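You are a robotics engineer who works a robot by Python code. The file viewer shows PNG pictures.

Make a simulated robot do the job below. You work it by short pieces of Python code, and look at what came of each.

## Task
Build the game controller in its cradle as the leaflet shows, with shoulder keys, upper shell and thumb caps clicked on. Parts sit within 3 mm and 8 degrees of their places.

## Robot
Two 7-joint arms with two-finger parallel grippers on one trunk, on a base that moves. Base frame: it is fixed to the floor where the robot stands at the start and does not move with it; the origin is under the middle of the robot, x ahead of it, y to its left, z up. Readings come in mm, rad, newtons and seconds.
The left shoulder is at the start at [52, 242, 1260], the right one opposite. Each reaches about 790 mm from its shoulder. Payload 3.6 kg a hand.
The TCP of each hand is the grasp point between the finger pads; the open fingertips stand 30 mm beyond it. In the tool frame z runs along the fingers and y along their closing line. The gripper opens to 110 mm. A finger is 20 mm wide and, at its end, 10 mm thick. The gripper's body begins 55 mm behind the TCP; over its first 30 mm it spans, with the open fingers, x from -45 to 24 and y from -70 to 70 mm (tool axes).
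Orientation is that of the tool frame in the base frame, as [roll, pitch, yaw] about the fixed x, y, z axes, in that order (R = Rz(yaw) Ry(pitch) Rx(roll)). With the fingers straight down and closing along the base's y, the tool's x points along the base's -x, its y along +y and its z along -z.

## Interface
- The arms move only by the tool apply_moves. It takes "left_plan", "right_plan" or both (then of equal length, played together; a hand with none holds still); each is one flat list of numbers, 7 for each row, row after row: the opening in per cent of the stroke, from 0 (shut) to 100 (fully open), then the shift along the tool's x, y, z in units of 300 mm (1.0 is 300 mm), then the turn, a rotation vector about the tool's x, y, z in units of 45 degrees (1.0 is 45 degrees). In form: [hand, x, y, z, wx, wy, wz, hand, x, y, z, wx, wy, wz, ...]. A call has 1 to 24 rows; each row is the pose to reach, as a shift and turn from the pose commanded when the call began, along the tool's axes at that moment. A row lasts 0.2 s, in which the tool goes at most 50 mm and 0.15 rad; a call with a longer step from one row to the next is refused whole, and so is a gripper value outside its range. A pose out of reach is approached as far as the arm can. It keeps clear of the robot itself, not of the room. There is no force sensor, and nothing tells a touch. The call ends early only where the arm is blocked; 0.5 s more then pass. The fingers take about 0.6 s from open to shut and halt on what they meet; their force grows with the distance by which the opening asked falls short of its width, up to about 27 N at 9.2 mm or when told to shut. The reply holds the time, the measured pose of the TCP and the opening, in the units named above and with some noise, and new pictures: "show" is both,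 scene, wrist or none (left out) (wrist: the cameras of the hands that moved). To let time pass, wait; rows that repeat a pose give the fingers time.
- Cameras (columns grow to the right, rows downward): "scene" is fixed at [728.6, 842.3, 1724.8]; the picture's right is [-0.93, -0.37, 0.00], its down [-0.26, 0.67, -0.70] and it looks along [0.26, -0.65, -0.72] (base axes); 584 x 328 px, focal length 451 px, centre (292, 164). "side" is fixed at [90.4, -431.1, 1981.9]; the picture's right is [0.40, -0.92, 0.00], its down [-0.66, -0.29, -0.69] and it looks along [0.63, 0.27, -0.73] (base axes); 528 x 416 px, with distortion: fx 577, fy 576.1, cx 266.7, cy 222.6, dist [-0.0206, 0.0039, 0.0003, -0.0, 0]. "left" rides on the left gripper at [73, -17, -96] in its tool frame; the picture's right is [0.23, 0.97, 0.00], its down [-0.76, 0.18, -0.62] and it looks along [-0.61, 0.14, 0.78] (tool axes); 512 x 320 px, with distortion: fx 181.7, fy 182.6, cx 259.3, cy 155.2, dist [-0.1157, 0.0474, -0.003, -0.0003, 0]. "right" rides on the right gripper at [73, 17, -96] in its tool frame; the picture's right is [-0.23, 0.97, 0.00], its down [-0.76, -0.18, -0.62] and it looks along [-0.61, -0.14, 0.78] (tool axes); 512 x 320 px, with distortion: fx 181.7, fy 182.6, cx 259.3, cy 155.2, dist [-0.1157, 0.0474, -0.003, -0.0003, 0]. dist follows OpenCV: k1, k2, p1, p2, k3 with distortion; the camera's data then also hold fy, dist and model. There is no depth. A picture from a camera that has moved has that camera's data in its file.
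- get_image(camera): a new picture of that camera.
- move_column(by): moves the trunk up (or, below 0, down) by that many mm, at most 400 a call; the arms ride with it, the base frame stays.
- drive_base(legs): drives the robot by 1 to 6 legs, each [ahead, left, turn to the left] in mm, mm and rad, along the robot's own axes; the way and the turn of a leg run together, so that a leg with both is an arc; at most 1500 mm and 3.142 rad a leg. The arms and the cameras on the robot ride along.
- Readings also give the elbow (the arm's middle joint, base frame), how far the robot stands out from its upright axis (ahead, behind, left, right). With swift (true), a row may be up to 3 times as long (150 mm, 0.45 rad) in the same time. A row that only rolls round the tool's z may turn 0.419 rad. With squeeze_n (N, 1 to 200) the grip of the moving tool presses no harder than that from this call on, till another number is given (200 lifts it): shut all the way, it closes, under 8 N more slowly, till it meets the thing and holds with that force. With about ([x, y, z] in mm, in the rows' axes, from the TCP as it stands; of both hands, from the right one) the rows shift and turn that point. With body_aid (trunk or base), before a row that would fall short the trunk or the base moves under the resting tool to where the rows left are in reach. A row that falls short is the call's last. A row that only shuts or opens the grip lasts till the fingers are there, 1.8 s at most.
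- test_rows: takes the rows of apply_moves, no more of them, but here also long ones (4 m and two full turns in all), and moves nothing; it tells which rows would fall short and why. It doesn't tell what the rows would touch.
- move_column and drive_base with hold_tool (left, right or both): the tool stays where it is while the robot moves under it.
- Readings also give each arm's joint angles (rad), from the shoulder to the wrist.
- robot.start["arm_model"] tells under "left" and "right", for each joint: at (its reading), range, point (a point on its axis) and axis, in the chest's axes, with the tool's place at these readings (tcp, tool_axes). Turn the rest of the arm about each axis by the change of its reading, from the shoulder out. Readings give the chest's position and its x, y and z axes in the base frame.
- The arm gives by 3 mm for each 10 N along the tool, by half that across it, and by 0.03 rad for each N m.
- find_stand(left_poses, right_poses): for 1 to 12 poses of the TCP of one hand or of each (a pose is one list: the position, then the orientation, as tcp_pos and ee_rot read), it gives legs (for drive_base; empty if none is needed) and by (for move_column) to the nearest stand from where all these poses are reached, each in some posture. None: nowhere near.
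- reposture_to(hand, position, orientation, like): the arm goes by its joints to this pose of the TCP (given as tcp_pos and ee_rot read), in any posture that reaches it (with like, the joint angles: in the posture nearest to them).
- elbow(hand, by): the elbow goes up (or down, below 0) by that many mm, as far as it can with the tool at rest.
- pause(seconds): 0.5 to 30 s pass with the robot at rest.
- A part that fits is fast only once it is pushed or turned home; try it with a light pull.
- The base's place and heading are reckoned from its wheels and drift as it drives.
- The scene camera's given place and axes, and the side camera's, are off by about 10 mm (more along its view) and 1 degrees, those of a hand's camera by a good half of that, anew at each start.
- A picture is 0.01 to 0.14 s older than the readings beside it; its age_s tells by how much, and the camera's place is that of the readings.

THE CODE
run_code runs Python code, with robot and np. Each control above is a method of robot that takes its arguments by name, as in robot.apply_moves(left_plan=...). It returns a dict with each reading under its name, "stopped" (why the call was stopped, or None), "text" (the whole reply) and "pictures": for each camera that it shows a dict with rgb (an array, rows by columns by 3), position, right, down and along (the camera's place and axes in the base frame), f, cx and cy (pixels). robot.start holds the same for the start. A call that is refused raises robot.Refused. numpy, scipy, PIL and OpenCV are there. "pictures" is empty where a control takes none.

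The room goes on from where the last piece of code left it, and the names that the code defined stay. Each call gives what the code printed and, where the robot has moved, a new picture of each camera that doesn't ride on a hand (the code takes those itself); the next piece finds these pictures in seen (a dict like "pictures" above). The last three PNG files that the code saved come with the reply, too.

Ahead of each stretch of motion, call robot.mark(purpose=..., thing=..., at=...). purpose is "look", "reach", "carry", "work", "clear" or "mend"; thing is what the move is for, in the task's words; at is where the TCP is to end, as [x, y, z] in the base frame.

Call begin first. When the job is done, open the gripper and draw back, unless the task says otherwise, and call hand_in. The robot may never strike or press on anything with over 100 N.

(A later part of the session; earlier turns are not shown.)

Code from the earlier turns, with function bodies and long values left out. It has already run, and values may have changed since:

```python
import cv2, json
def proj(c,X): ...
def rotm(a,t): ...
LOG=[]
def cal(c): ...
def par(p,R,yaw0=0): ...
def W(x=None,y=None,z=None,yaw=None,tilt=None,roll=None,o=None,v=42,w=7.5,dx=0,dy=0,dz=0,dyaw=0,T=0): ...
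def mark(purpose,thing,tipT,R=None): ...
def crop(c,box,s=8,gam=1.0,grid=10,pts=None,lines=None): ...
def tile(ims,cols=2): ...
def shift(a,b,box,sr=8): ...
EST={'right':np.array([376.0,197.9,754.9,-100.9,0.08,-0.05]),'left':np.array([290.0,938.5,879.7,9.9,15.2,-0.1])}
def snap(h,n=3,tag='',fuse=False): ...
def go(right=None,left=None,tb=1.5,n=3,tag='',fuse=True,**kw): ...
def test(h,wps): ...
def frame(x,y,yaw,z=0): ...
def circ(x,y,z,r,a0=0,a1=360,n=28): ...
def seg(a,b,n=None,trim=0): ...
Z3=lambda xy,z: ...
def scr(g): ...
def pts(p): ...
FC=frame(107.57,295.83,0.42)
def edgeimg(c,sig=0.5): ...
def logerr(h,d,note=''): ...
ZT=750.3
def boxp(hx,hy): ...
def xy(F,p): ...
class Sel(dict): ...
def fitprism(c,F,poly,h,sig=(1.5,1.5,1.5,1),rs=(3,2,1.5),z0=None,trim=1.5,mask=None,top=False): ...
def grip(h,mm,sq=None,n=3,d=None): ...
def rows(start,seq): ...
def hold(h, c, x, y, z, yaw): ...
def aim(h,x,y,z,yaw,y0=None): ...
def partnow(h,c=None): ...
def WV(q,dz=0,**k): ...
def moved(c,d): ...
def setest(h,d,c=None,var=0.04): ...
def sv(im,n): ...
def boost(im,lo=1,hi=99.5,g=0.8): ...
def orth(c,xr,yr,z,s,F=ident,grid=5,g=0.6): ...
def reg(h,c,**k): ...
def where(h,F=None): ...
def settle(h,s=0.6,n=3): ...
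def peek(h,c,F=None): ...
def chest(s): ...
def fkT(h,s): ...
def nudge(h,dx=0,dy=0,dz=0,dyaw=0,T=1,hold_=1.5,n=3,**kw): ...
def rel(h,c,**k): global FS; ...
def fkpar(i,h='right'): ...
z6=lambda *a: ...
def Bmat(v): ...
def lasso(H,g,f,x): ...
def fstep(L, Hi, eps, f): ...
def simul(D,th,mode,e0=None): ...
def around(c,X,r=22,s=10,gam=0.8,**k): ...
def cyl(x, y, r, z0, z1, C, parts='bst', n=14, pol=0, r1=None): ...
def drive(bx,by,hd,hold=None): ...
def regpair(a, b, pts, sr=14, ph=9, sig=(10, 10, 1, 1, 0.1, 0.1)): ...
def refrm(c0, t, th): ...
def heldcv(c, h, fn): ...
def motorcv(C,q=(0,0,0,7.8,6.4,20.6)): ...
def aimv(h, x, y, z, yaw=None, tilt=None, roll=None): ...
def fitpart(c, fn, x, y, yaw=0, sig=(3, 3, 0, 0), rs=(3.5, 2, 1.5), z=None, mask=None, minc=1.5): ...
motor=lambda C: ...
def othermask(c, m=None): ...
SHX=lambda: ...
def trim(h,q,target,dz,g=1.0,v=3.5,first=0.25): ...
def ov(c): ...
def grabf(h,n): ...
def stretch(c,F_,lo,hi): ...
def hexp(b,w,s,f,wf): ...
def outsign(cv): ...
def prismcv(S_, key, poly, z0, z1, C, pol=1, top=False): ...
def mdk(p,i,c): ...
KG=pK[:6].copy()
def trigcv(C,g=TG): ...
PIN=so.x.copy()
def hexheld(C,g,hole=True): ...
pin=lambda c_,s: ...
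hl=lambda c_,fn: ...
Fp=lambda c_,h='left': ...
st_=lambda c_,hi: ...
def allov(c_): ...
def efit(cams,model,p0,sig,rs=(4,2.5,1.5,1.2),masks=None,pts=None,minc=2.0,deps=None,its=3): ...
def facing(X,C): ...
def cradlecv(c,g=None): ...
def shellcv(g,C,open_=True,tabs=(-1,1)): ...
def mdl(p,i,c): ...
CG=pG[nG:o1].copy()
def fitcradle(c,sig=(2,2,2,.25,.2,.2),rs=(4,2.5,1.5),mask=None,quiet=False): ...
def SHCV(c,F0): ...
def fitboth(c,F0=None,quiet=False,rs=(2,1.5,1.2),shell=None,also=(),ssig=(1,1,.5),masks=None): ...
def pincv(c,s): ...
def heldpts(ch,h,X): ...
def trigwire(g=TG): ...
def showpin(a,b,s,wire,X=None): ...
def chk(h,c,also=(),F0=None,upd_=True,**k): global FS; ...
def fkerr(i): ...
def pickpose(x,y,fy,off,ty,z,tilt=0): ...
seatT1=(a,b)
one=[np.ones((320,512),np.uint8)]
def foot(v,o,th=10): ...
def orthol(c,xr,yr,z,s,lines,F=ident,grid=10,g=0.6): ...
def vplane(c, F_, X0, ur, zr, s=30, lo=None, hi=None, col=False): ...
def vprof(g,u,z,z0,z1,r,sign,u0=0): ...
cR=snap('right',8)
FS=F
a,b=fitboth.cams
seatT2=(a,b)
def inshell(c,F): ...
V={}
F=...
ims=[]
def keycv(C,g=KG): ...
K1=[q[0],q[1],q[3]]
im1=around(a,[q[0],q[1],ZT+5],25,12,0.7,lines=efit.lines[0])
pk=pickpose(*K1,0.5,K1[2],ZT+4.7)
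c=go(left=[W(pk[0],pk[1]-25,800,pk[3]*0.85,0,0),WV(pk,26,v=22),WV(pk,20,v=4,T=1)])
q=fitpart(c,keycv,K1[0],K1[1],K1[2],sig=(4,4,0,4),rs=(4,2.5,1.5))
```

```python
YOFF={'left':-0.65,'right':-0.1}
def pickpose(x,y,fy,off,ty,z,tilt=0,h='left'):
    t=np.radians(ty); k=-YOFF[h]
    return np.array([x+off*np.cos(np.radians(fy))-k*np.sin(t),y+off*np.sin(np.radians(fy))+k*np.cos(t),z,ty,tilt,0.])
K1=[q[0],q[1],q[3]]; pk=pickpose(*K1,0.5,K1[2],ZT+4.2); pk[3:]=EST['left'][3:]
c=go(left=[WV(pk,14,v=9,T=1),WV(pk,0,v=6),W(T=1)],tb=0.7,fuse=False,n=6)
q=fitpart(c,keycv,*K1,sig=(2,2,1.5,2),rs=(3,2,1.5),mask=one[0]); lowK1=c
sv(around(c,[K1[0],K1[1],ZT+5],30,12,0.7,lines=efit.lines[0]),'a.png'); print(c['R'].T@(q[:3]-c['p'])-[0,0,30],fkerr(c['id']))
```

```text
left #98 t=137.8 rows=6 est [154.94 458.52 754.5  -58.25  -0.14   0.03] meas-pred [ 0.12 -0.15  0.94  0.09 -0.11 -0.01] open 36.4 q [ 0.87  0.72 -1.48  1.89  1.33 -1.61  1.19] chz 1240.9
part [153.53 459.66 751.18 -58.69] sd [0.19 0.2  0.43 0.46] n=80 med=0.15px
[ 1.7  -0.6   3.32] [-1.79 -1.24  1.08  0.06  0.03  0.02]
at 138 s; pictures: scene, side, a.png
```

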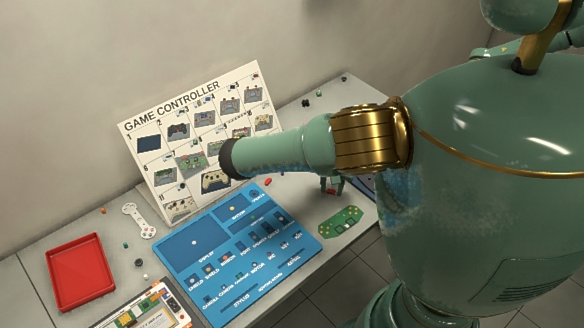

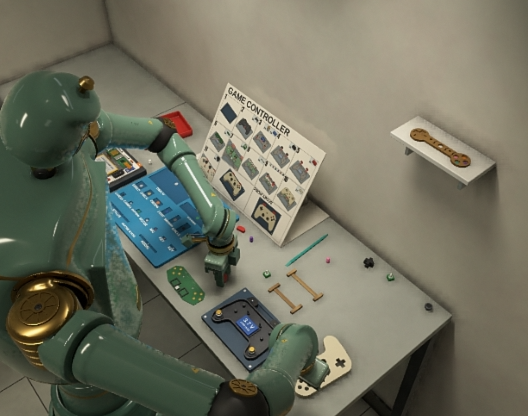

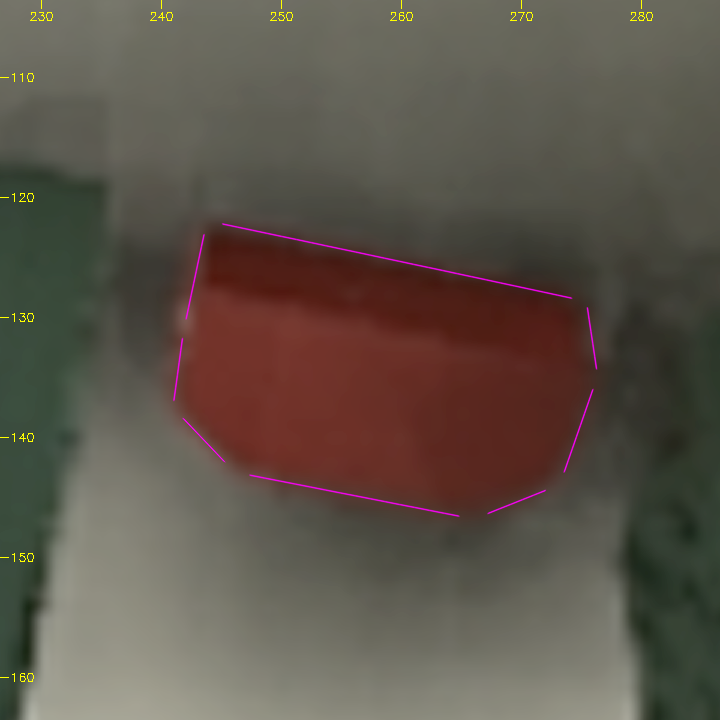

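```python
c=grip('left',0,25,n=10)
def keyheld(C,g=None):
    g=KG if g is None else g; b,w,s,f,wf,h=g[:6]
    return hexheld(C,g,False)+[(seg((-b,w-2,h),(-b,-w+2,h),20,1.2),0)]
def fitheld(c,fn,g,free,x,y,yaw,z,sig=(2,2,0,2),gs=0.5):
    C0=frame(x,y,yaw,z).inv(c['position']); g=np.array(g,float); sg=np.zeros(len(g)); sg[list(free)]=gs
    p=efit([c],lambda q,i,c:(c,[(frame(q[0],q[1],q[3],q[2])(t[0]),)+tuple(t[1:]) for t in fn(C0,q[4:])]),np.r_[x,y,z,yaw,g],np.r_[sig,sg],rs=(3,2,1.5),masks=one,minc=1.0)
    print('part',p[:4],'g',p[4:],'sd',efit.sd[efit.sd>0],efit.info); return p[:4],p[4:]
q2,g2=fitheld(c,keyheld,KG,(3,5),q[0],q[1],q[3],q[2],gs=1.5)
sv(around(c,[K1[0],K1[1],ZT+5],25,16,0.6,lines=efit.lines[0]),'a.png'); hold('left',c,*q2); print(fkerr(c['id'])); heldK1=c
```

```text
left #99 t=138.4 grip -> 25.2 meas-pred [-0.22 -0.06  0.15  0.13 -0.09 -0.02]
part [153.69 459.63 751.18 -58.27] g [ 4.8  12.6   3.59  7.91  7.92  8.64] sd [0.14 0.11 0.55 0.13 0.18] n=62 med=0.09px
held [ 1.6  -0.48  3.32]
[-2.14 -0.43  1.52  0.04 -0.05  0.  ]
at 138 s; pictures: scene, side, a.png
```

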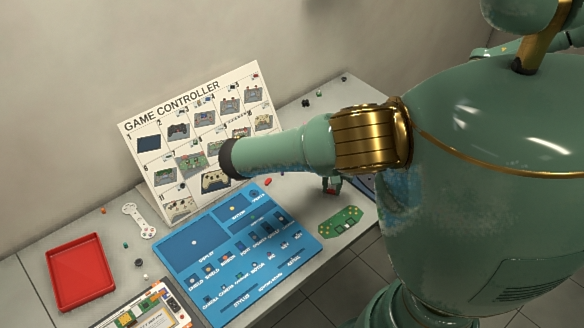

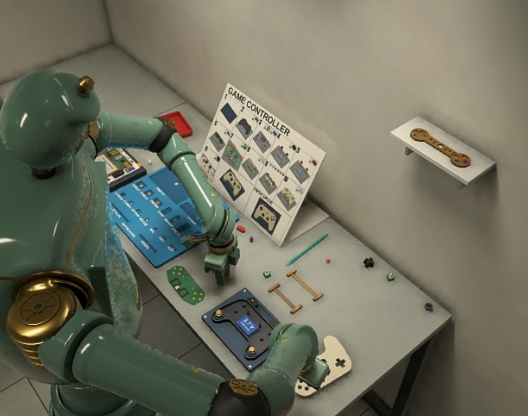

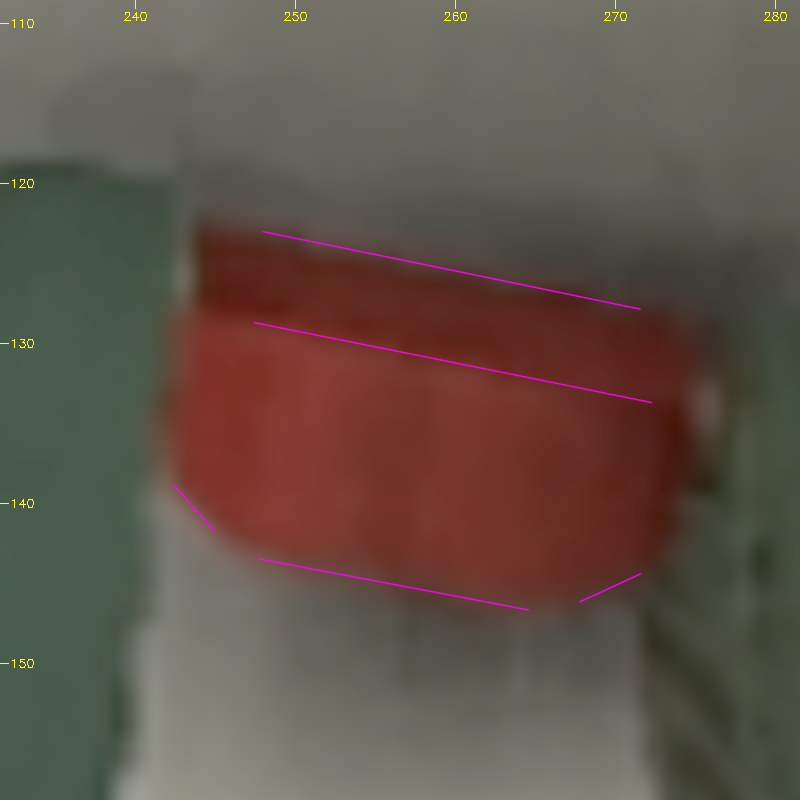

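```python
KG2=g2.copy()
P=FS([41.0,-43.85,789.5]); tg=aimv('left',*P,yaw=FS.a[2],tilt=0,roll=0); print(tg)
wps=[W(dz=14,v=10),W(dz=36,dy=-15,v=25),W(tg[0],tg[1]+10,tg[2]+16,tg[3],0,0),WV(tg,6,v=10),WV(tg,0,v=3.5),W(T=0.5)]
r=test('left',wps)
if 'every row' in r['text']:
    mark('carry','shoulder key',tg+[0,0,-16,0,0,0])
    c=go(left=wps,tb=1.2,n=8)
    a,q=chk('left',c,[snap('right',10)]); b=fitboth.cams[1]; print(fkerr(c['id']))
    def keywire(g=KG2):
        P=hexp(*g[:5]); P=np.r_[P,P[:1]]; return [Z3(P,0),Z3(P,g[5]),circ(0,0,0,2)]
    showpin(a,b,-1,keywire())
```

```text
[159.46 252.34 792.82  -0.43   0.     0.  ]
left 16 every row is in reach
left #100 t=141.9 rows=16 est [158.31 252.78 792.69  -0.43   0.12  -0.14] meas-pred [-1.62  0.61 -0.19 -0.    0.17 -0.2 ] open 25.2 q [ 1.06  0.12 -1.43  1.29  1.51 -1.75  2.2 ] chz 1240.9
err [-0.91  0.03 -1.49 -0.03 -0.03  0.01] shell in cradle [9.66 0.19] -0.84 sd [0.04 0.05 0.03] n=944 med=0.15px
   part in shell [ 38.89 -43.48 787.88] ypr [-0.05 -0.23 -0.16]
[-2.3  -0.55  1.12 -0.15  0.16 -0.26]
at 142 s; pictures: scene, side, a.png
```

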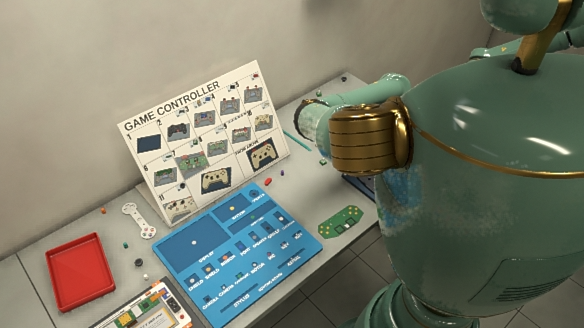

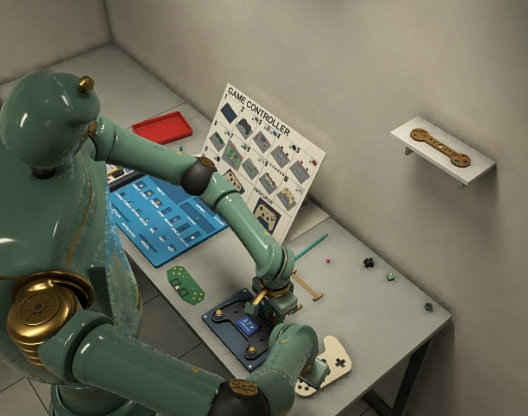

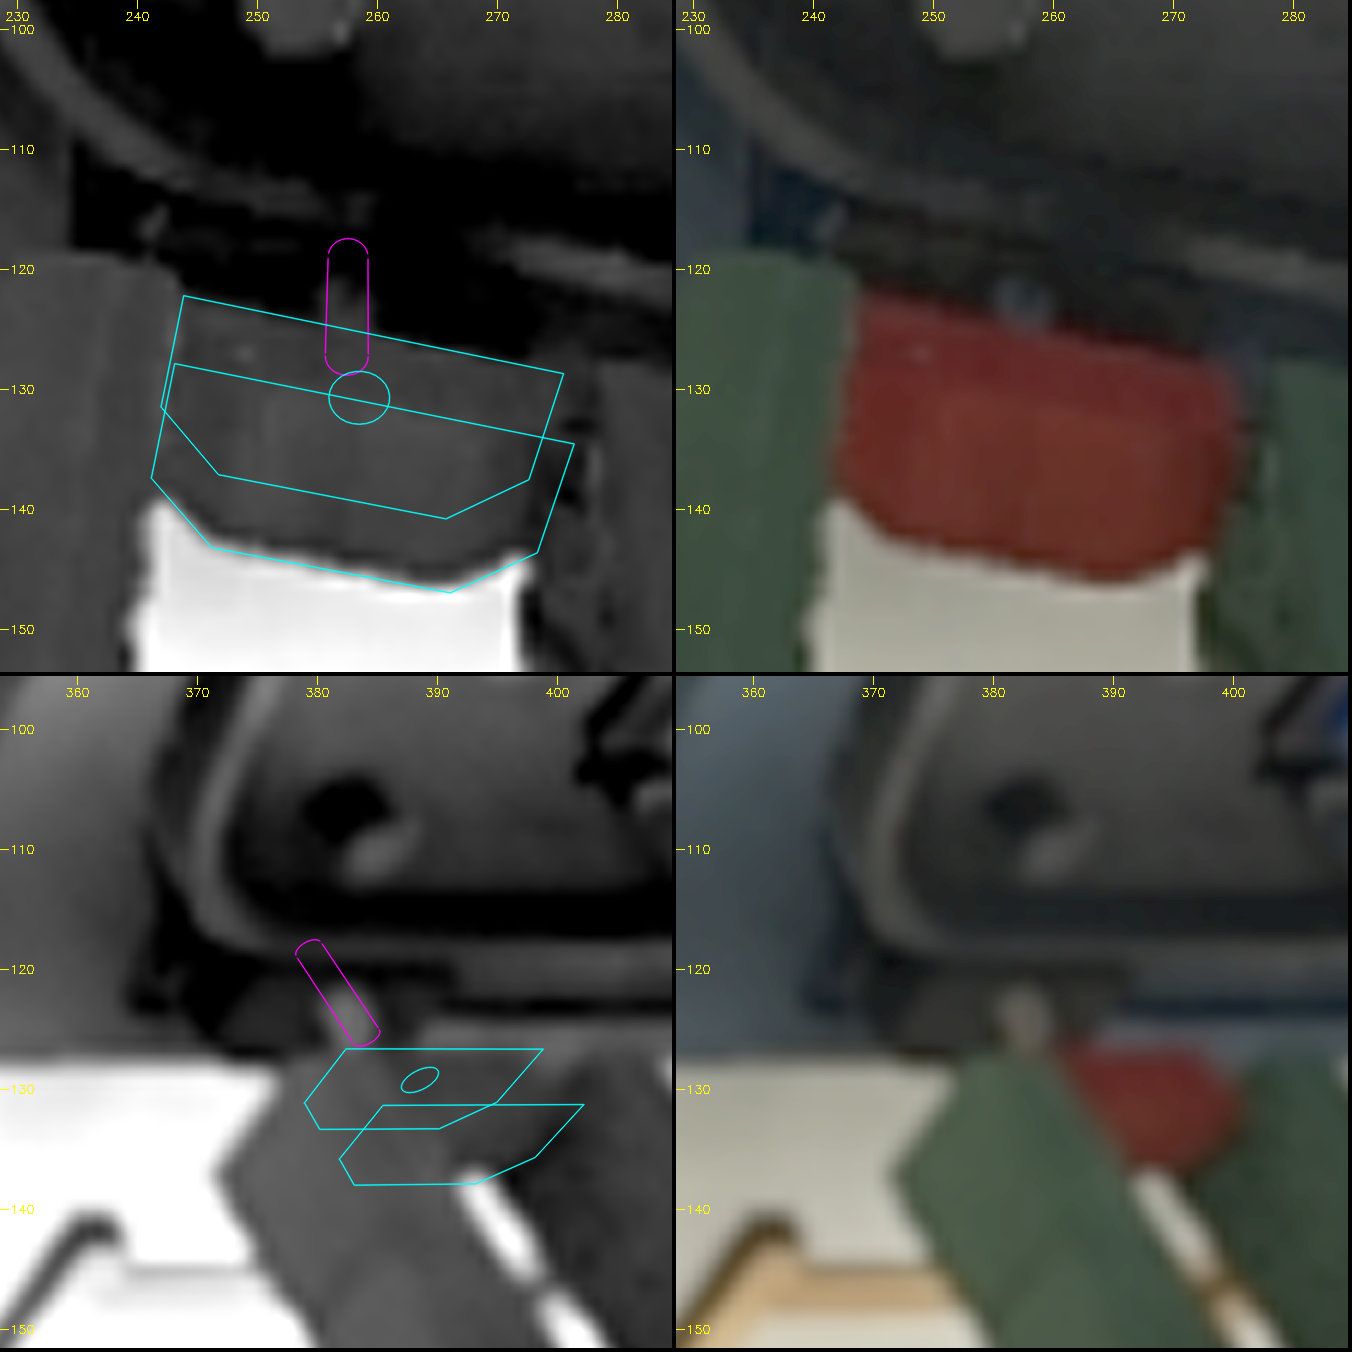

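```python
c=trim('left',q,(40.8,-43.85),-6.5,v=2.5)
a,q=chk('left',c,[snap('right',5)]); b=fitboth.cams[1]; print(fkerr(c['id']))
```

```text
left #102 t=143.2 rows=5 est [160.21 252.39 786.19  -0.43   0.12  -0.14] meas-pred [-0.04  0.03 -0.91 -0.02  0.03  0.02] open 25.2 q [ 1.05  0.11 -1.43  1.26  1.49 -1.73  2.17] chz 1240.9
err [-0.26 -0.19 -1.75  0.09 -0.12  0.12] shell in cradle [9.62 0.14] -0.78 sd [0.04 0.05 0.03] n=895 med=0.14px
   part in shell [ 41.44 -44.05 781.11] ypr [ 0.01 -0.15 -0.05]
[-1.21 -0.85  0.7  -0.05 -0.05 -0.09]
at 143 s; pictures: scene, side
```

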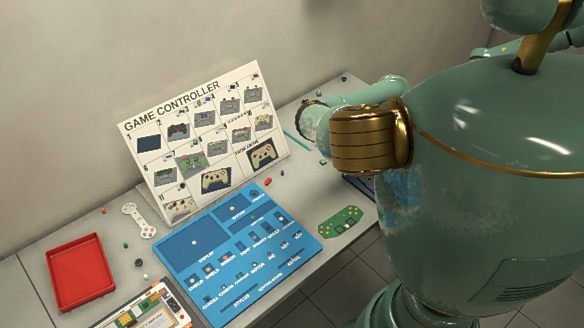

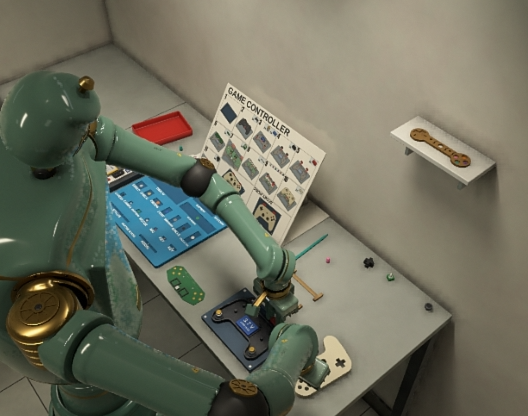

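```python
c=trim('left',q,(40.8,-43.9),-6.0,v=2.0,first=0.12)
a,q=chk('left',c,[snap('right',5)]); b=fitboth.cams[1]; print(fkerr(c['id']))
showpin(a,b,-1,keywire())
```

```text
left #104 t=144.5 rows=6 est [159.58 252.55 780.19  -0.43   0.12  -0.14] meas-pred [ 1.98 -0.11  0.92 -0.07  0.03 -0.  ] open 25.2 q [ 1.04  0.1  -1.43  1.25  1.48 -1.72  2.16] chz 1240.9
err [ 0.73 -0.11 -0.71  0.12 -0.09  0.14] shell in cradle [10.1   0.42] -0.3 sd [0.05 0.05 0.03] n=873 med=0.14px
   part in shell [ 40.94 -44.44 776.16] ypr [-0.44 -0.17 -0.03]
[ 0.29 -0.71  1.86 -0.1  -0.03 -0.01]
at 145 s; pictures: scene, side, a.png
```

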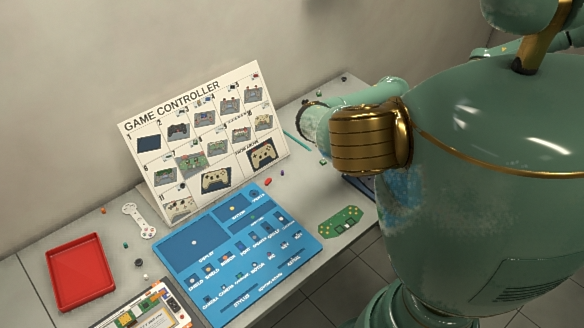

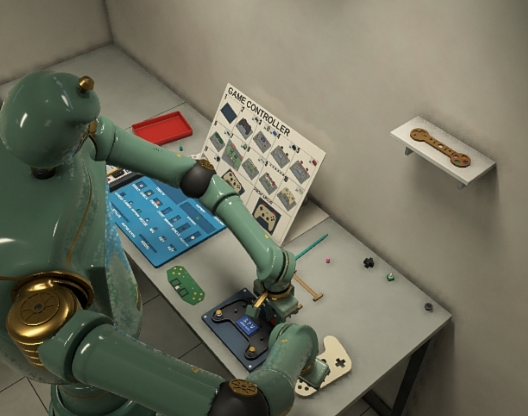

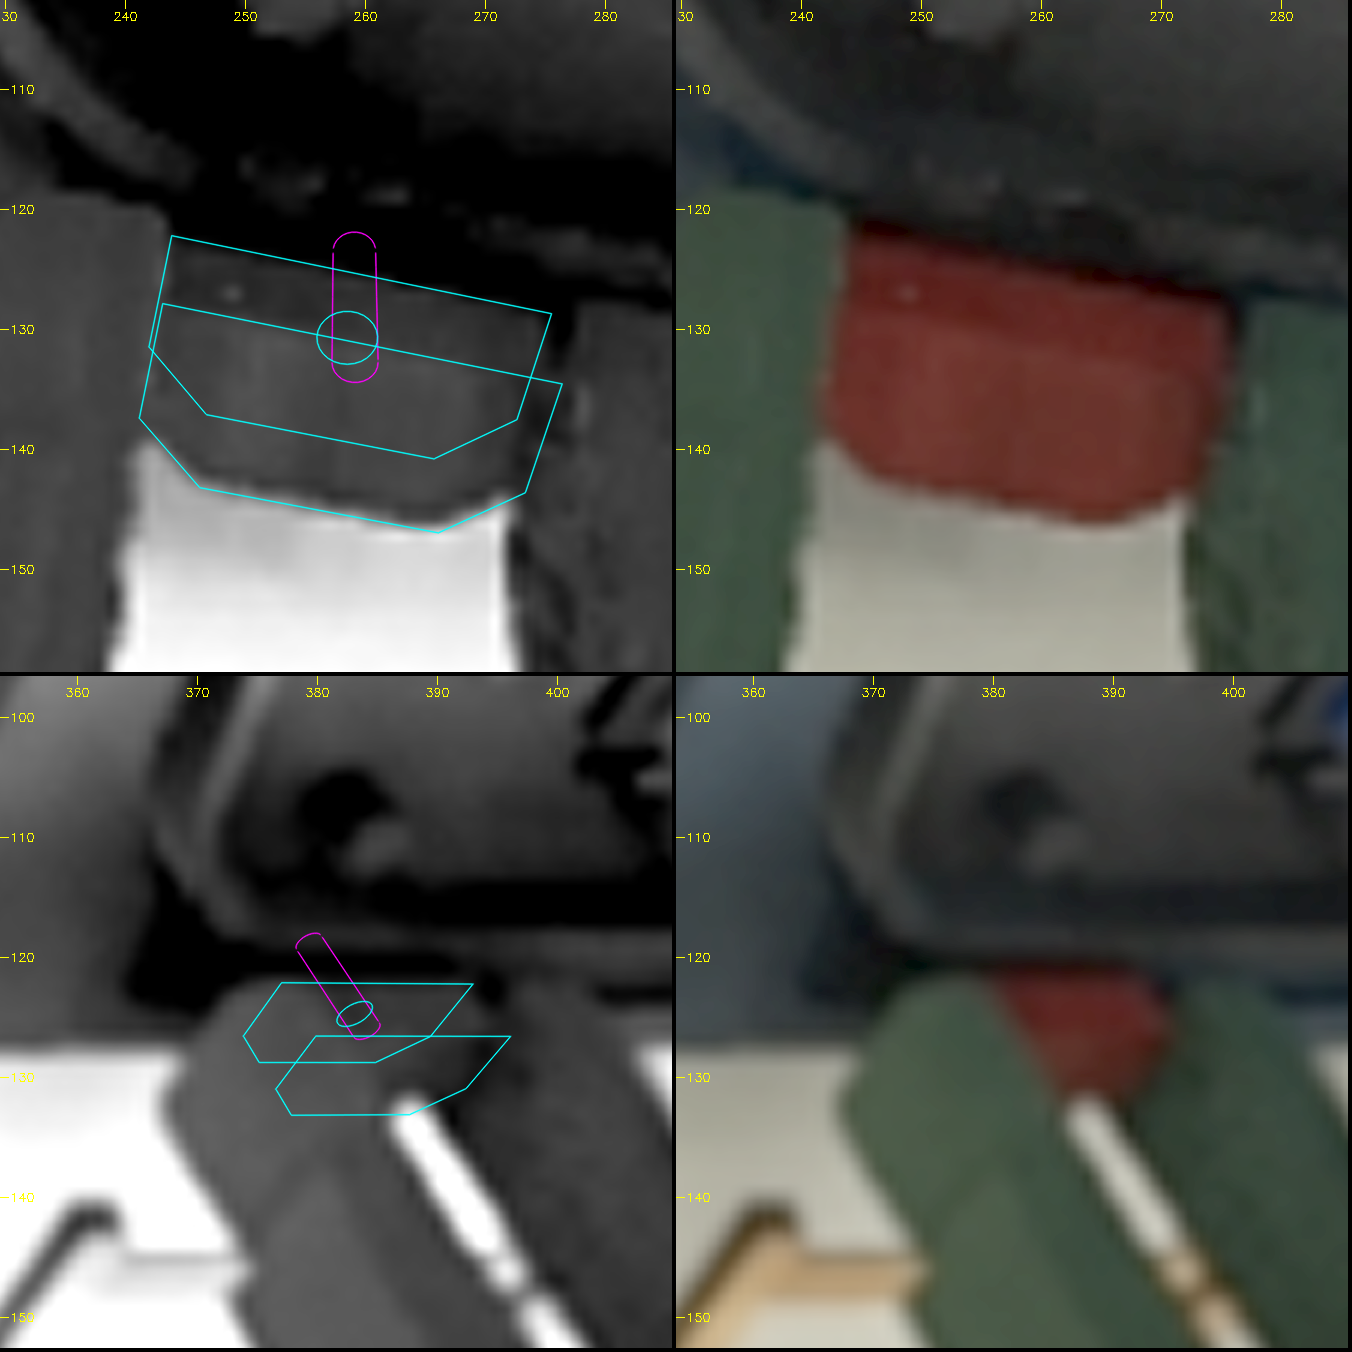

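```python
mark('work','shoulder key',EST['left']+[0,0,-4,0,0,0])
c=go(left=[W(dz=-7,v=2.0),W(T=1.5)],tb=0.5,fuse=False,n=5)
a,q=chk('left',c,[snap('right',5)]); b=fitboth.cams[1]; print(fkerr(c['id']))
showpin(a,b,-1,keywire())
```

```text
left #106 t=145.8 rows=6 est [159.58 252.55 773.19  -0.43   0.12  -0.14] meas-pred [ 1.25  0.23  6.72 -0.02  0.04  0.22] open 25.2 q [ 1.04  0.1  -1.43  1.23  1.48 -1.72  2.15] chz 1240.8
err [ 3.61 -1.15 -0.92  0.24 -0.03 -0.47] shell in cradle [9.96 0.25] -0.35 sd [0.06 0.07 0.05] n=583 med=0.16px
   part in shell [ 44.   -45.32 768.95] ypr [-0.28 -0.23 -0.65]
[ 0.37  0.45  7.58 -0.01  0.1   0.21]
at 146 s; pictures: scene, side, a.png
```

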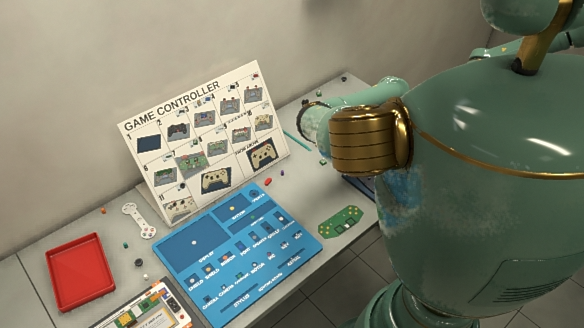

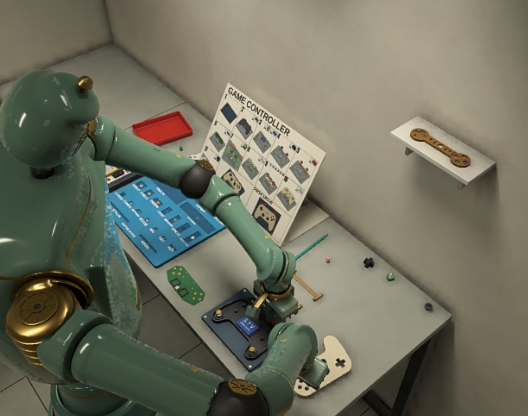

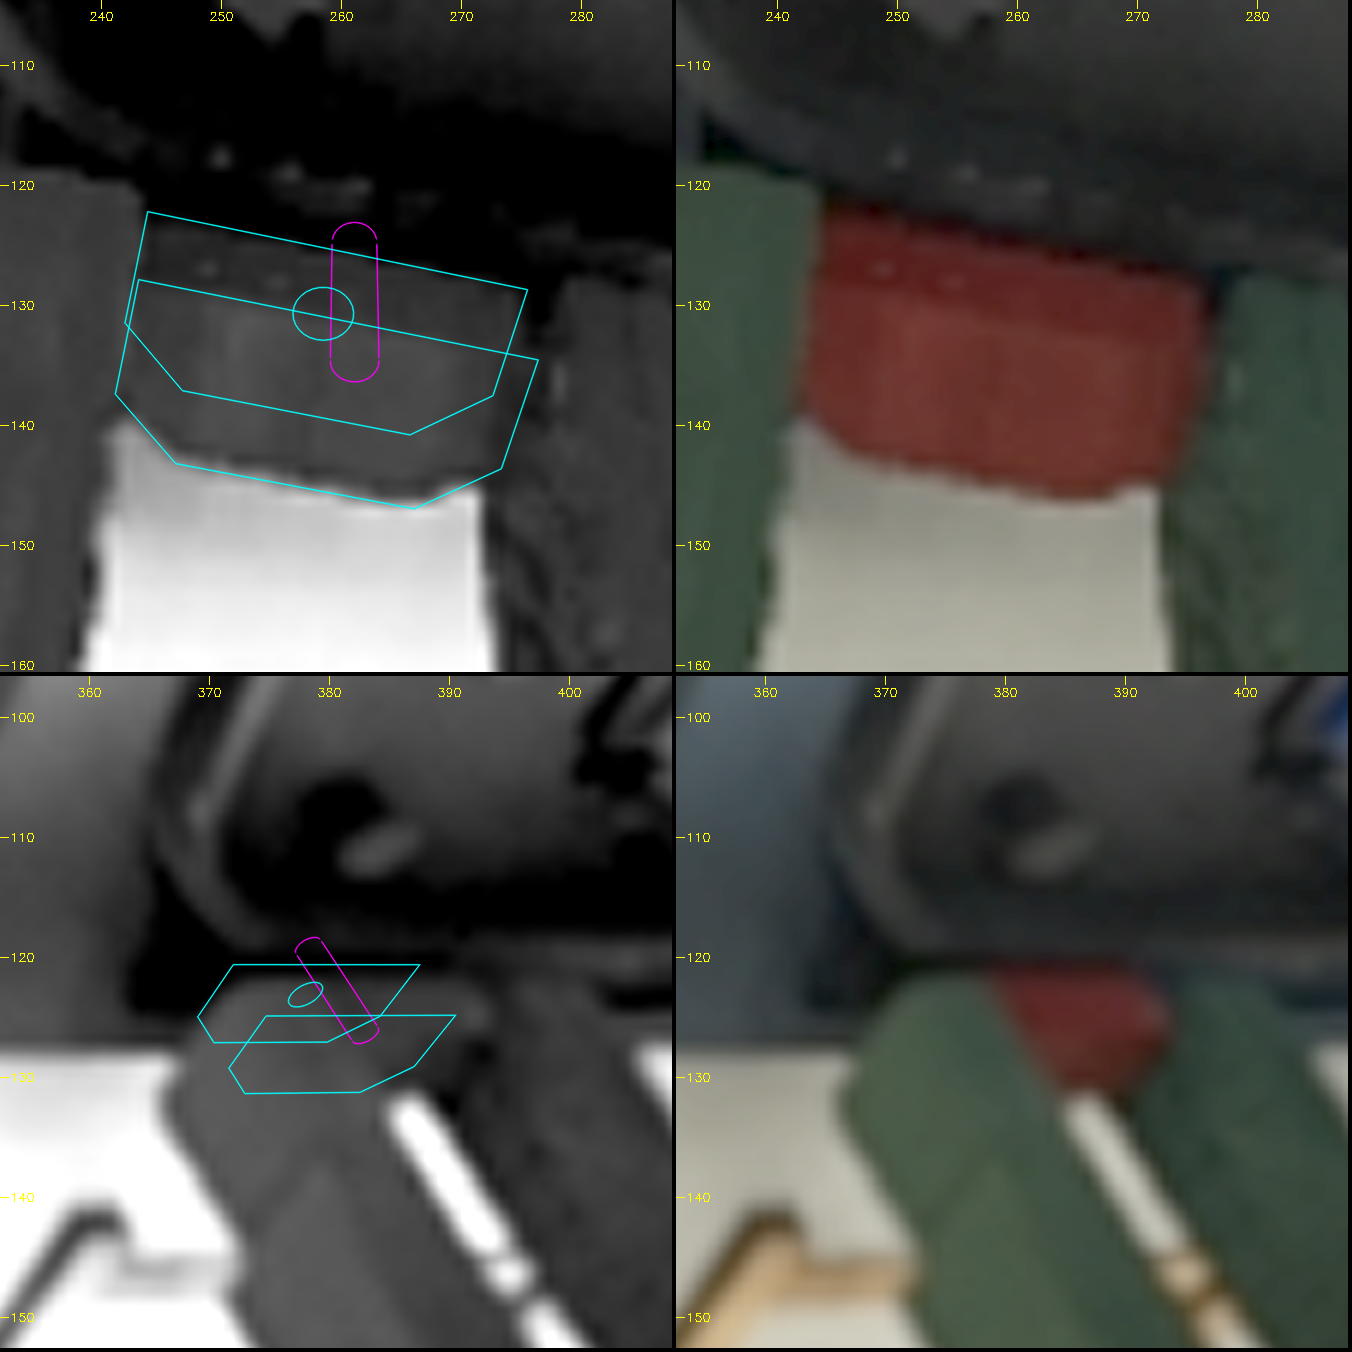

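```python
def chk(h,c,also=(),upd_=True,**k):
    global FS
    e=fkerr(c['id']); c0=moved(c,[0,0,e[2]-1.9]) if e[2]>3 else c
    d,F=fitboth(c0,also=also,quiet=True,**k); a=fitboth.cams[0]; d=par(a['p'],a['R'],c['pred'][3])-c['par']
    print('err',d,'shell in cradle',FC.inv([F.a[0],F.a[1],0])[:2],round(F.a[2]-FC.a[2],2),efit.info,'fk',e[:3])
    if upd_: FS=F
    p_,e_=partnow(h,a); q=F.inv(p_); print('   part in shell',q,'ypr',e_-[F.a[2],0,0]); return a,q
a,q=chk('left',c,[snap('right',8)]); b=fitboth.cams[1]
X_=FS([42,-44,776]); wire=[FS(x+[41.3,-43.85,772.7]) for x in keywire()[:2]]
ims=[]
for c_ in(a,b): ims+=[around(c_,X_,24,14,0.5),around(c_,X_,24,14,0.5,lines=[proj(c_,x) for x in wire])]
sv(tile(ims),'a.png')
```

```text
err [ 0.16  0.09  5.43  0.09 -0.05  0.29] shell in cradle [10.07  0.51] -0.35 n=870 med=0.15px fk [0.37 0.45 7.58]
   part in shell [ 40.45 -44.29 775.29] ypr [-0.42 -0.21  0.12]
at 146 s; pictures: a.png
```

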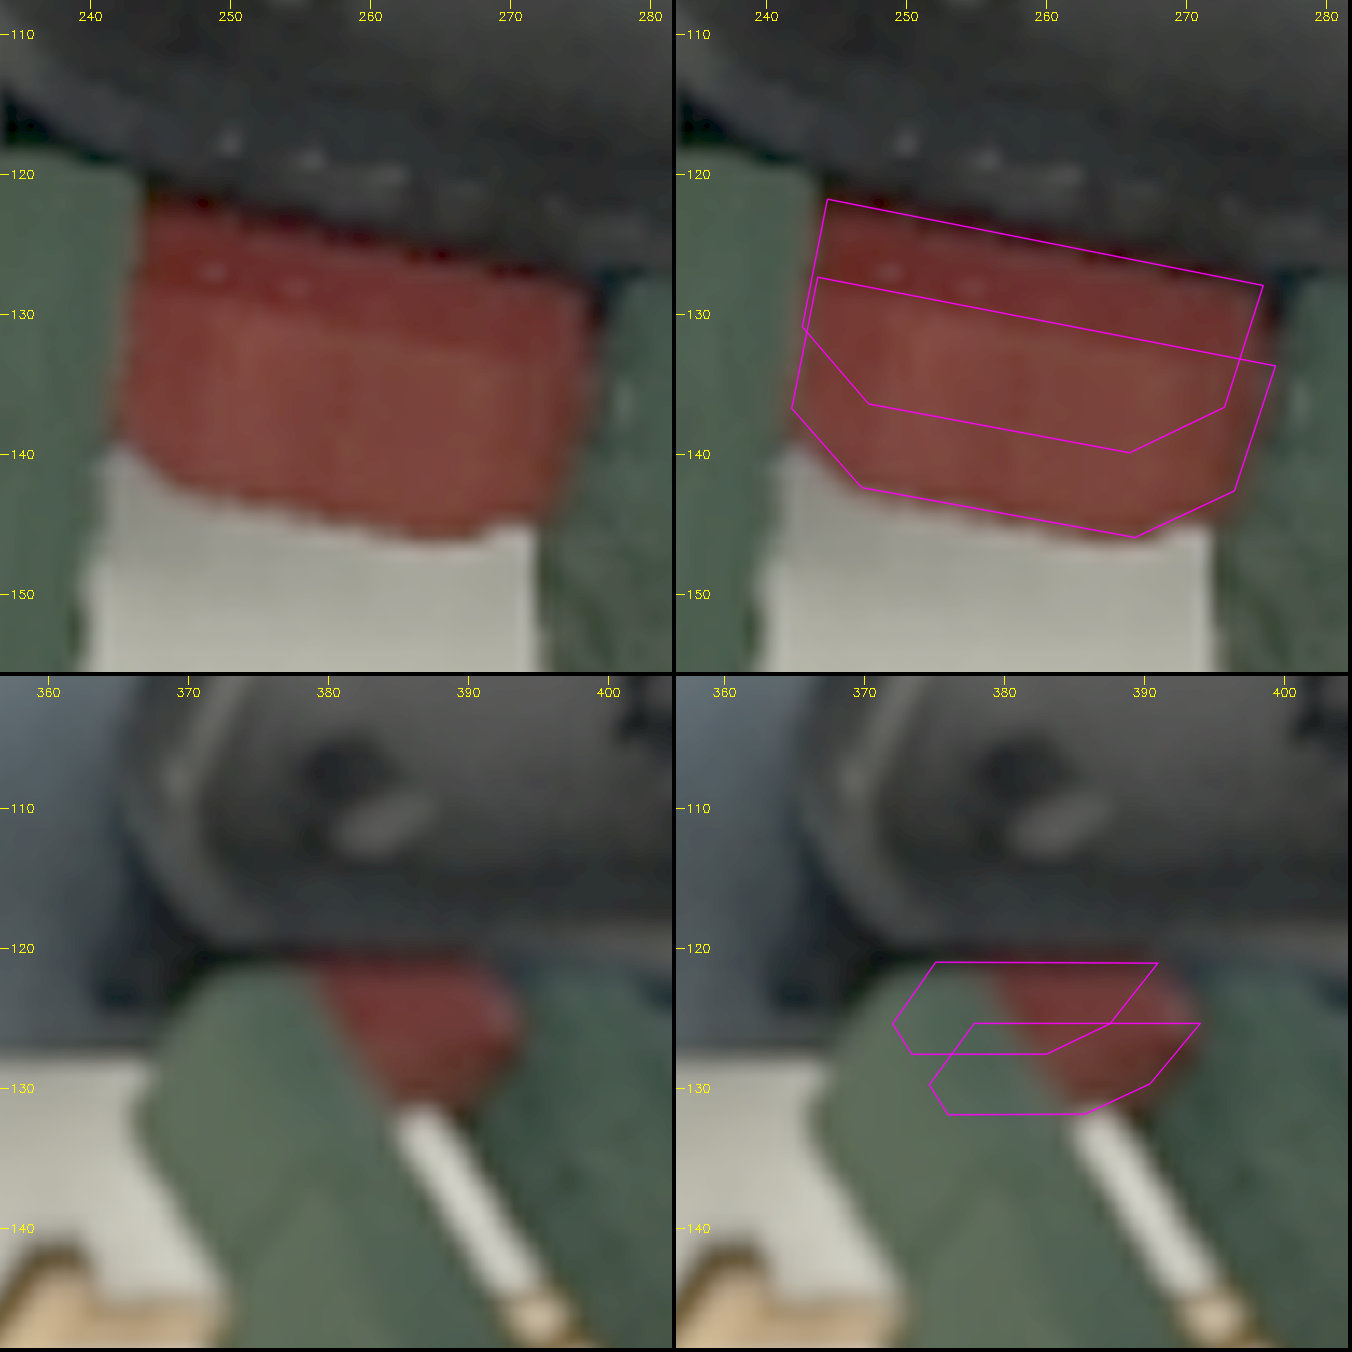

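```python
pressK1=(a,b)
c=go(left=[W(dz=9.3,v=3.5),W(T=1.5)],tb=0.5,fuse=False,n=8); cR=snap('right',8); print(fkerr(c['id']))
pullK1=(c,cR)
ims=[crop(x,(215,75,305,150),9,0.5) for x in(pressK1[0],c)]+[crop(x,(350,85,440,160),9,0.5) for x in(pressK1[1],cR)]
sv(tile(ims),'a.png')
def flow(a,b,boxes): print([ (np.round(shift(a,b,bx,5)[0],2)) for bx in boxes])
for nm,X in(('post R',FS([19.9,-51.9,770])),('post R2',FS([-6,-52,770])),('post L',FS([19.9,51.9,770])),('batt',FS([-5,0,770])),('motor R',FS([-47,-67,780])),('screw',FC(scr(CG))[0]),('screw2',FC(scr(CG))[1])):
    u=proj(pressK1[1],X)[0].astype(int); print(nm,np.round(shift(pressK1[1],cR,(u[0]-6,u[1]-6,u[0]+7,u[1]+7),4)[0],2))
```

```text
left #109 t=146.9 rows=5 est [159.58 252.55 782.49  -0.43   0.12  -0.14] meas-pred [ 1.59 -0.6  -0.09 -0.08  0.11  0.04] open 25.2 q [ 1.05  0.1  -1.43  1.25  1.48 -1.72  2.17] chz 1240.3
[ 1.51 -0.31  0.17  0.03  0.08  0.05]
post R [0.96 0.89]
post R2 [1.11 0.76]
post L [1.22 0.27]
batt [0.81 0.58]
motor R [ 1.62 -0.18]
screw [ 0.93 -0.15]
screw2 [ 1.46 -0.56]
at 147 s; pictures: scene, side, a.png
```

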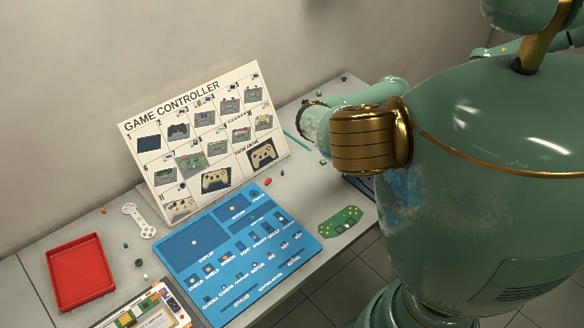

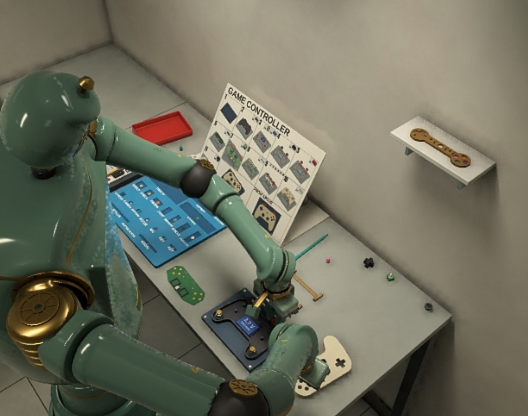

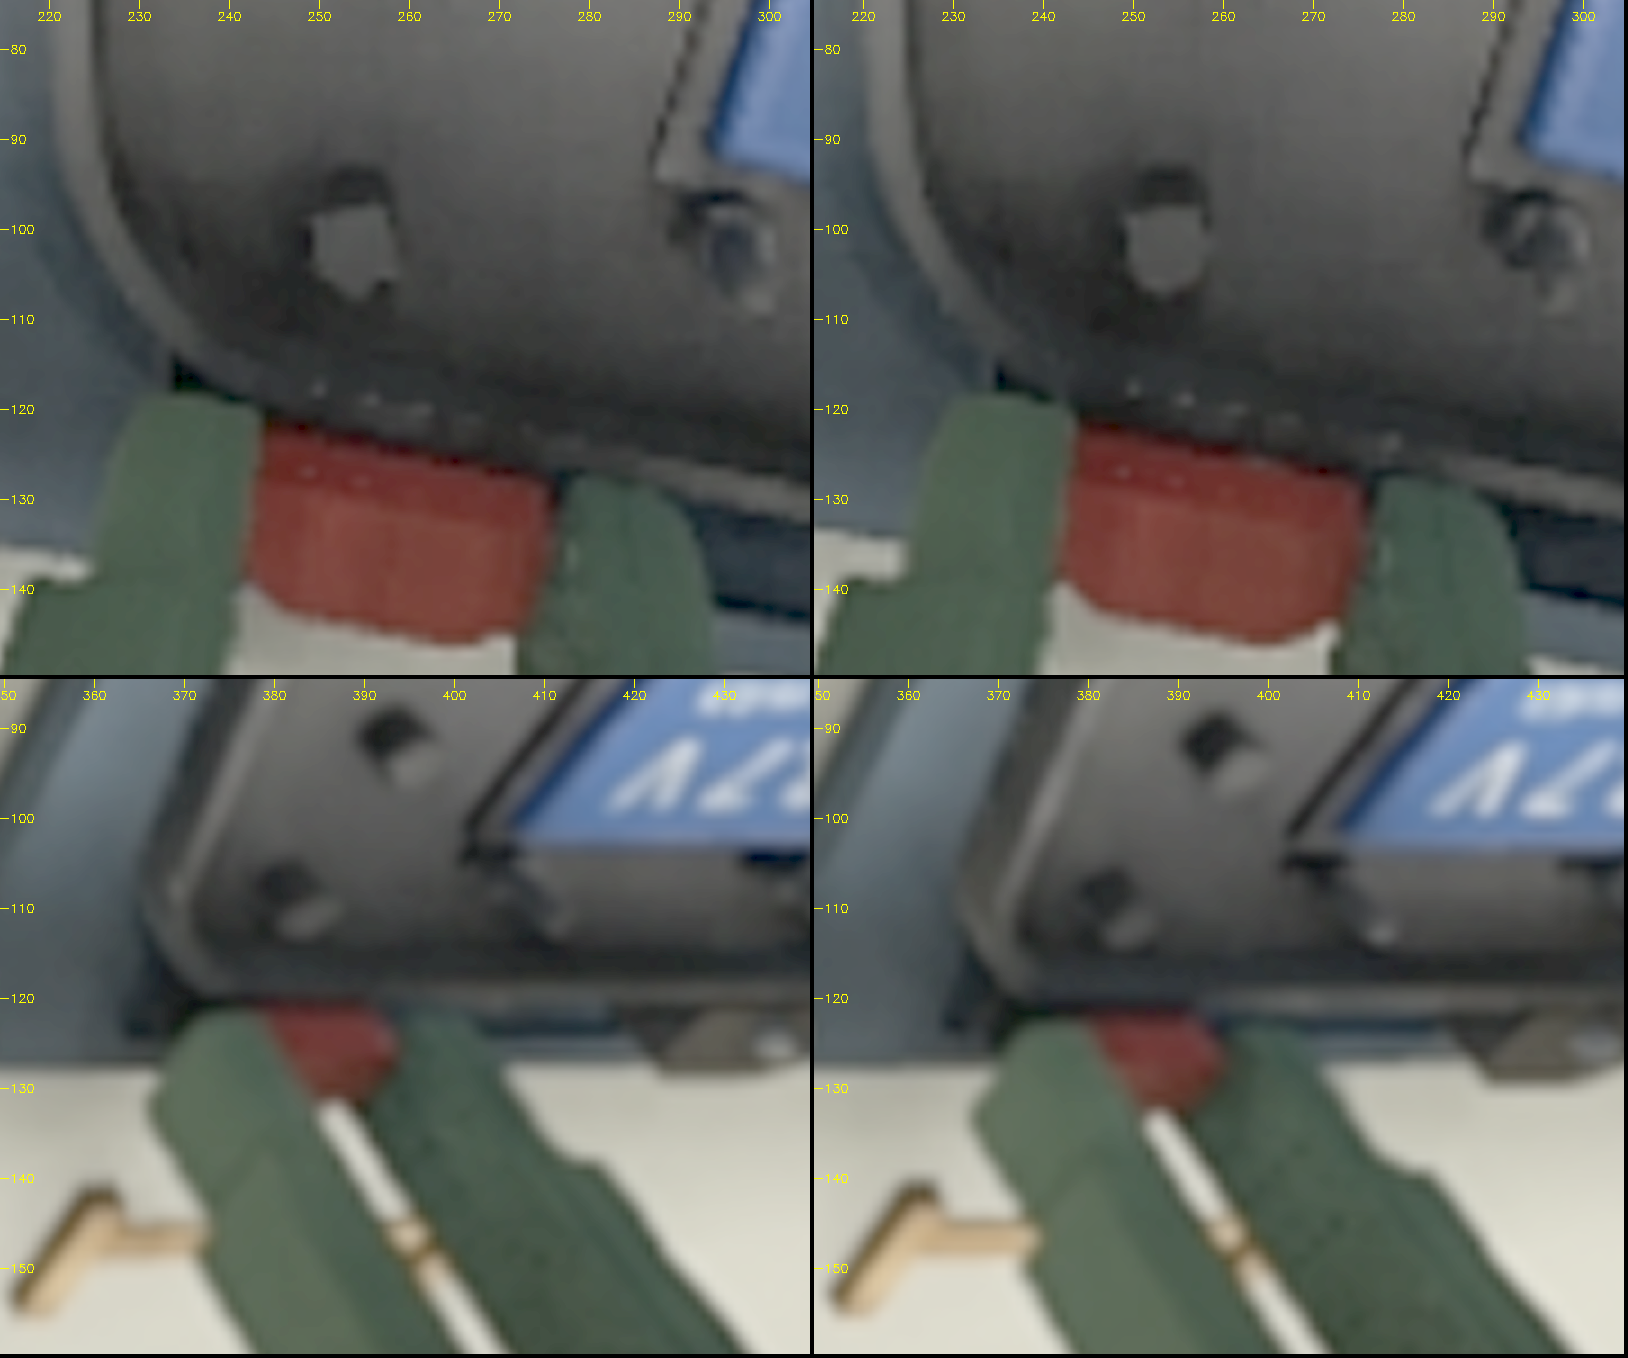

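```python
mark('clear','shoulder key',EST['left']+[0,0,30,0,0,0])
c=go(left=[W(dz=-3.0,T=1.5),W(T=0.5),W(o=35,T=2.5),W(dz=12,v=10),W(dz=18,dy=10,v=20)],tb=0.8,fuse=False,n=8)
cR=snap('right',8); d,F=fitboth(c,also=[cR]); FS=F; a,b=fitboth.cams; seatK1=(a,b); print(fkerr(c['id']))
X_=FS([42,-44,776]); wire=[FS(x+[41.3,-43.85,772.7]) for x in keywire()[:2]]
ims=[]
for c_ in(a,b): ims+=[around(c_,X_,24,12,0.5),around(c_,X_,24,12,0.5,lines=[proj(c_,x) for x in wire])]
sv(tile(ims),'a.png')
```

```text
left #111 t=149.1 rows=8 est [159.58 262.55 809.49  -0.43   0.12  -0.14] meas-pred [-0.09  0.42  0.66 -0.02 -0.12  0.07] open 34.7 q [ 1.08  0.16 -1.42  1.38  1.55 -1.81  2.25] chz 1240.4
err [-0.38  0.29 -0.73 -0.02 -0.08 -0.04] shell in cradle [9.65 0.8 ] -0.36 sd [0.04 0.05 0.03] n=981 med=0.13px
[ 1.11  0.14  0.65 -0.05  0.02  0.11]
at 149 s; pictures: scene, side, a.png
```

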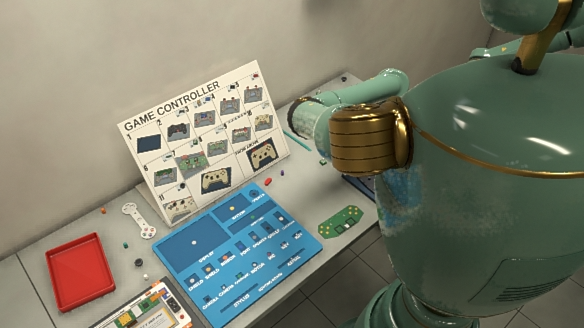

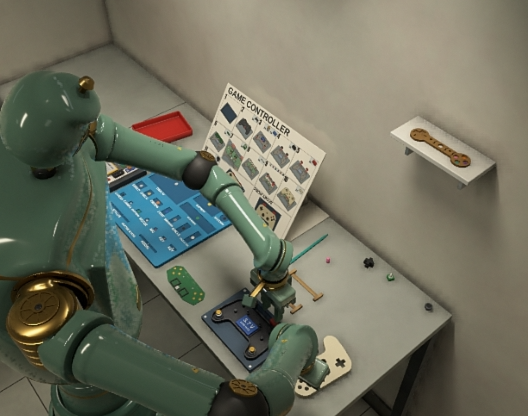

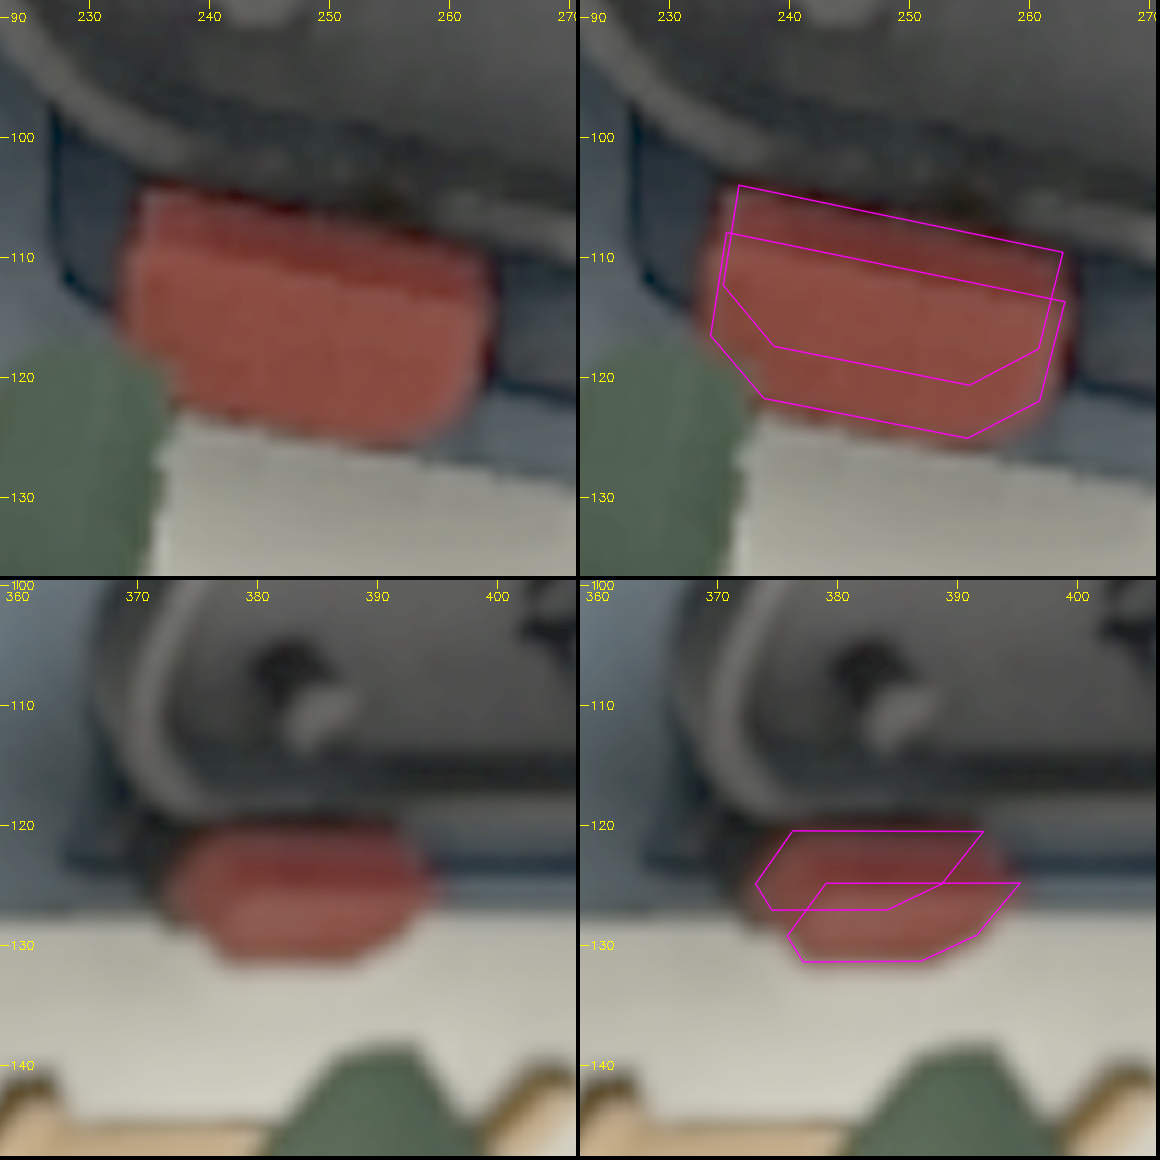

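```python
K2=[297.8,570.3,16.2]; pk=pickpose(*K2,0.5,K2[2],ZT+4.2)
wps=[W(dx=20,dy=50,dz=3,v=35),W(pk[0]-12,pk[1]-25,802,pk[3],0,0,o=34),WV(pk,26,v=22),WV(pk,20,v=4,T=1)]
r=test('left',wps)
if 'every row' in r['text']:
    mark('reach','shoulder key',pk)
    c=go(left=wps)
    q=fitpart(c,keycv,*K2,sig=(4,4,0,4),rs=(5,3,2,1.5)); K2=[q[0],q[1],q[3]]; pk=pickpose(*K2,0.5,K2[2],ZT+4.2)
    sv(tile([around(c,[q[0],q[1],ZT+5],30,12,0.7,lines=efit.lines[0]),orthol(c,(250,340),(525,625),ZT+3,8,foot(pk,34))]),'a.png'); hoverK2=c; print(fkerr(c['id']))
```

```text
left 13 every row is in reach
left #113 t=152.0 rows=13 est [299.21 571.37 775.86  16.13   0.02   0.23] meas-pred [ 1.53  0.42  1.88 -0.1   0.02  0.31] open 34.7 q [ 0.87  1.   -1.27  1.66  1.53 -1.46  1.88] chz 1240.4
part [298.07 569.77 750.3   16.85] sd [0.05 0.08 0.   0.44] n=67 med=0.16px
[ 0.8   0.84  1.94 -0.14  0.1   0.46]
at 152 s; pictures: scene, side, a.png
```

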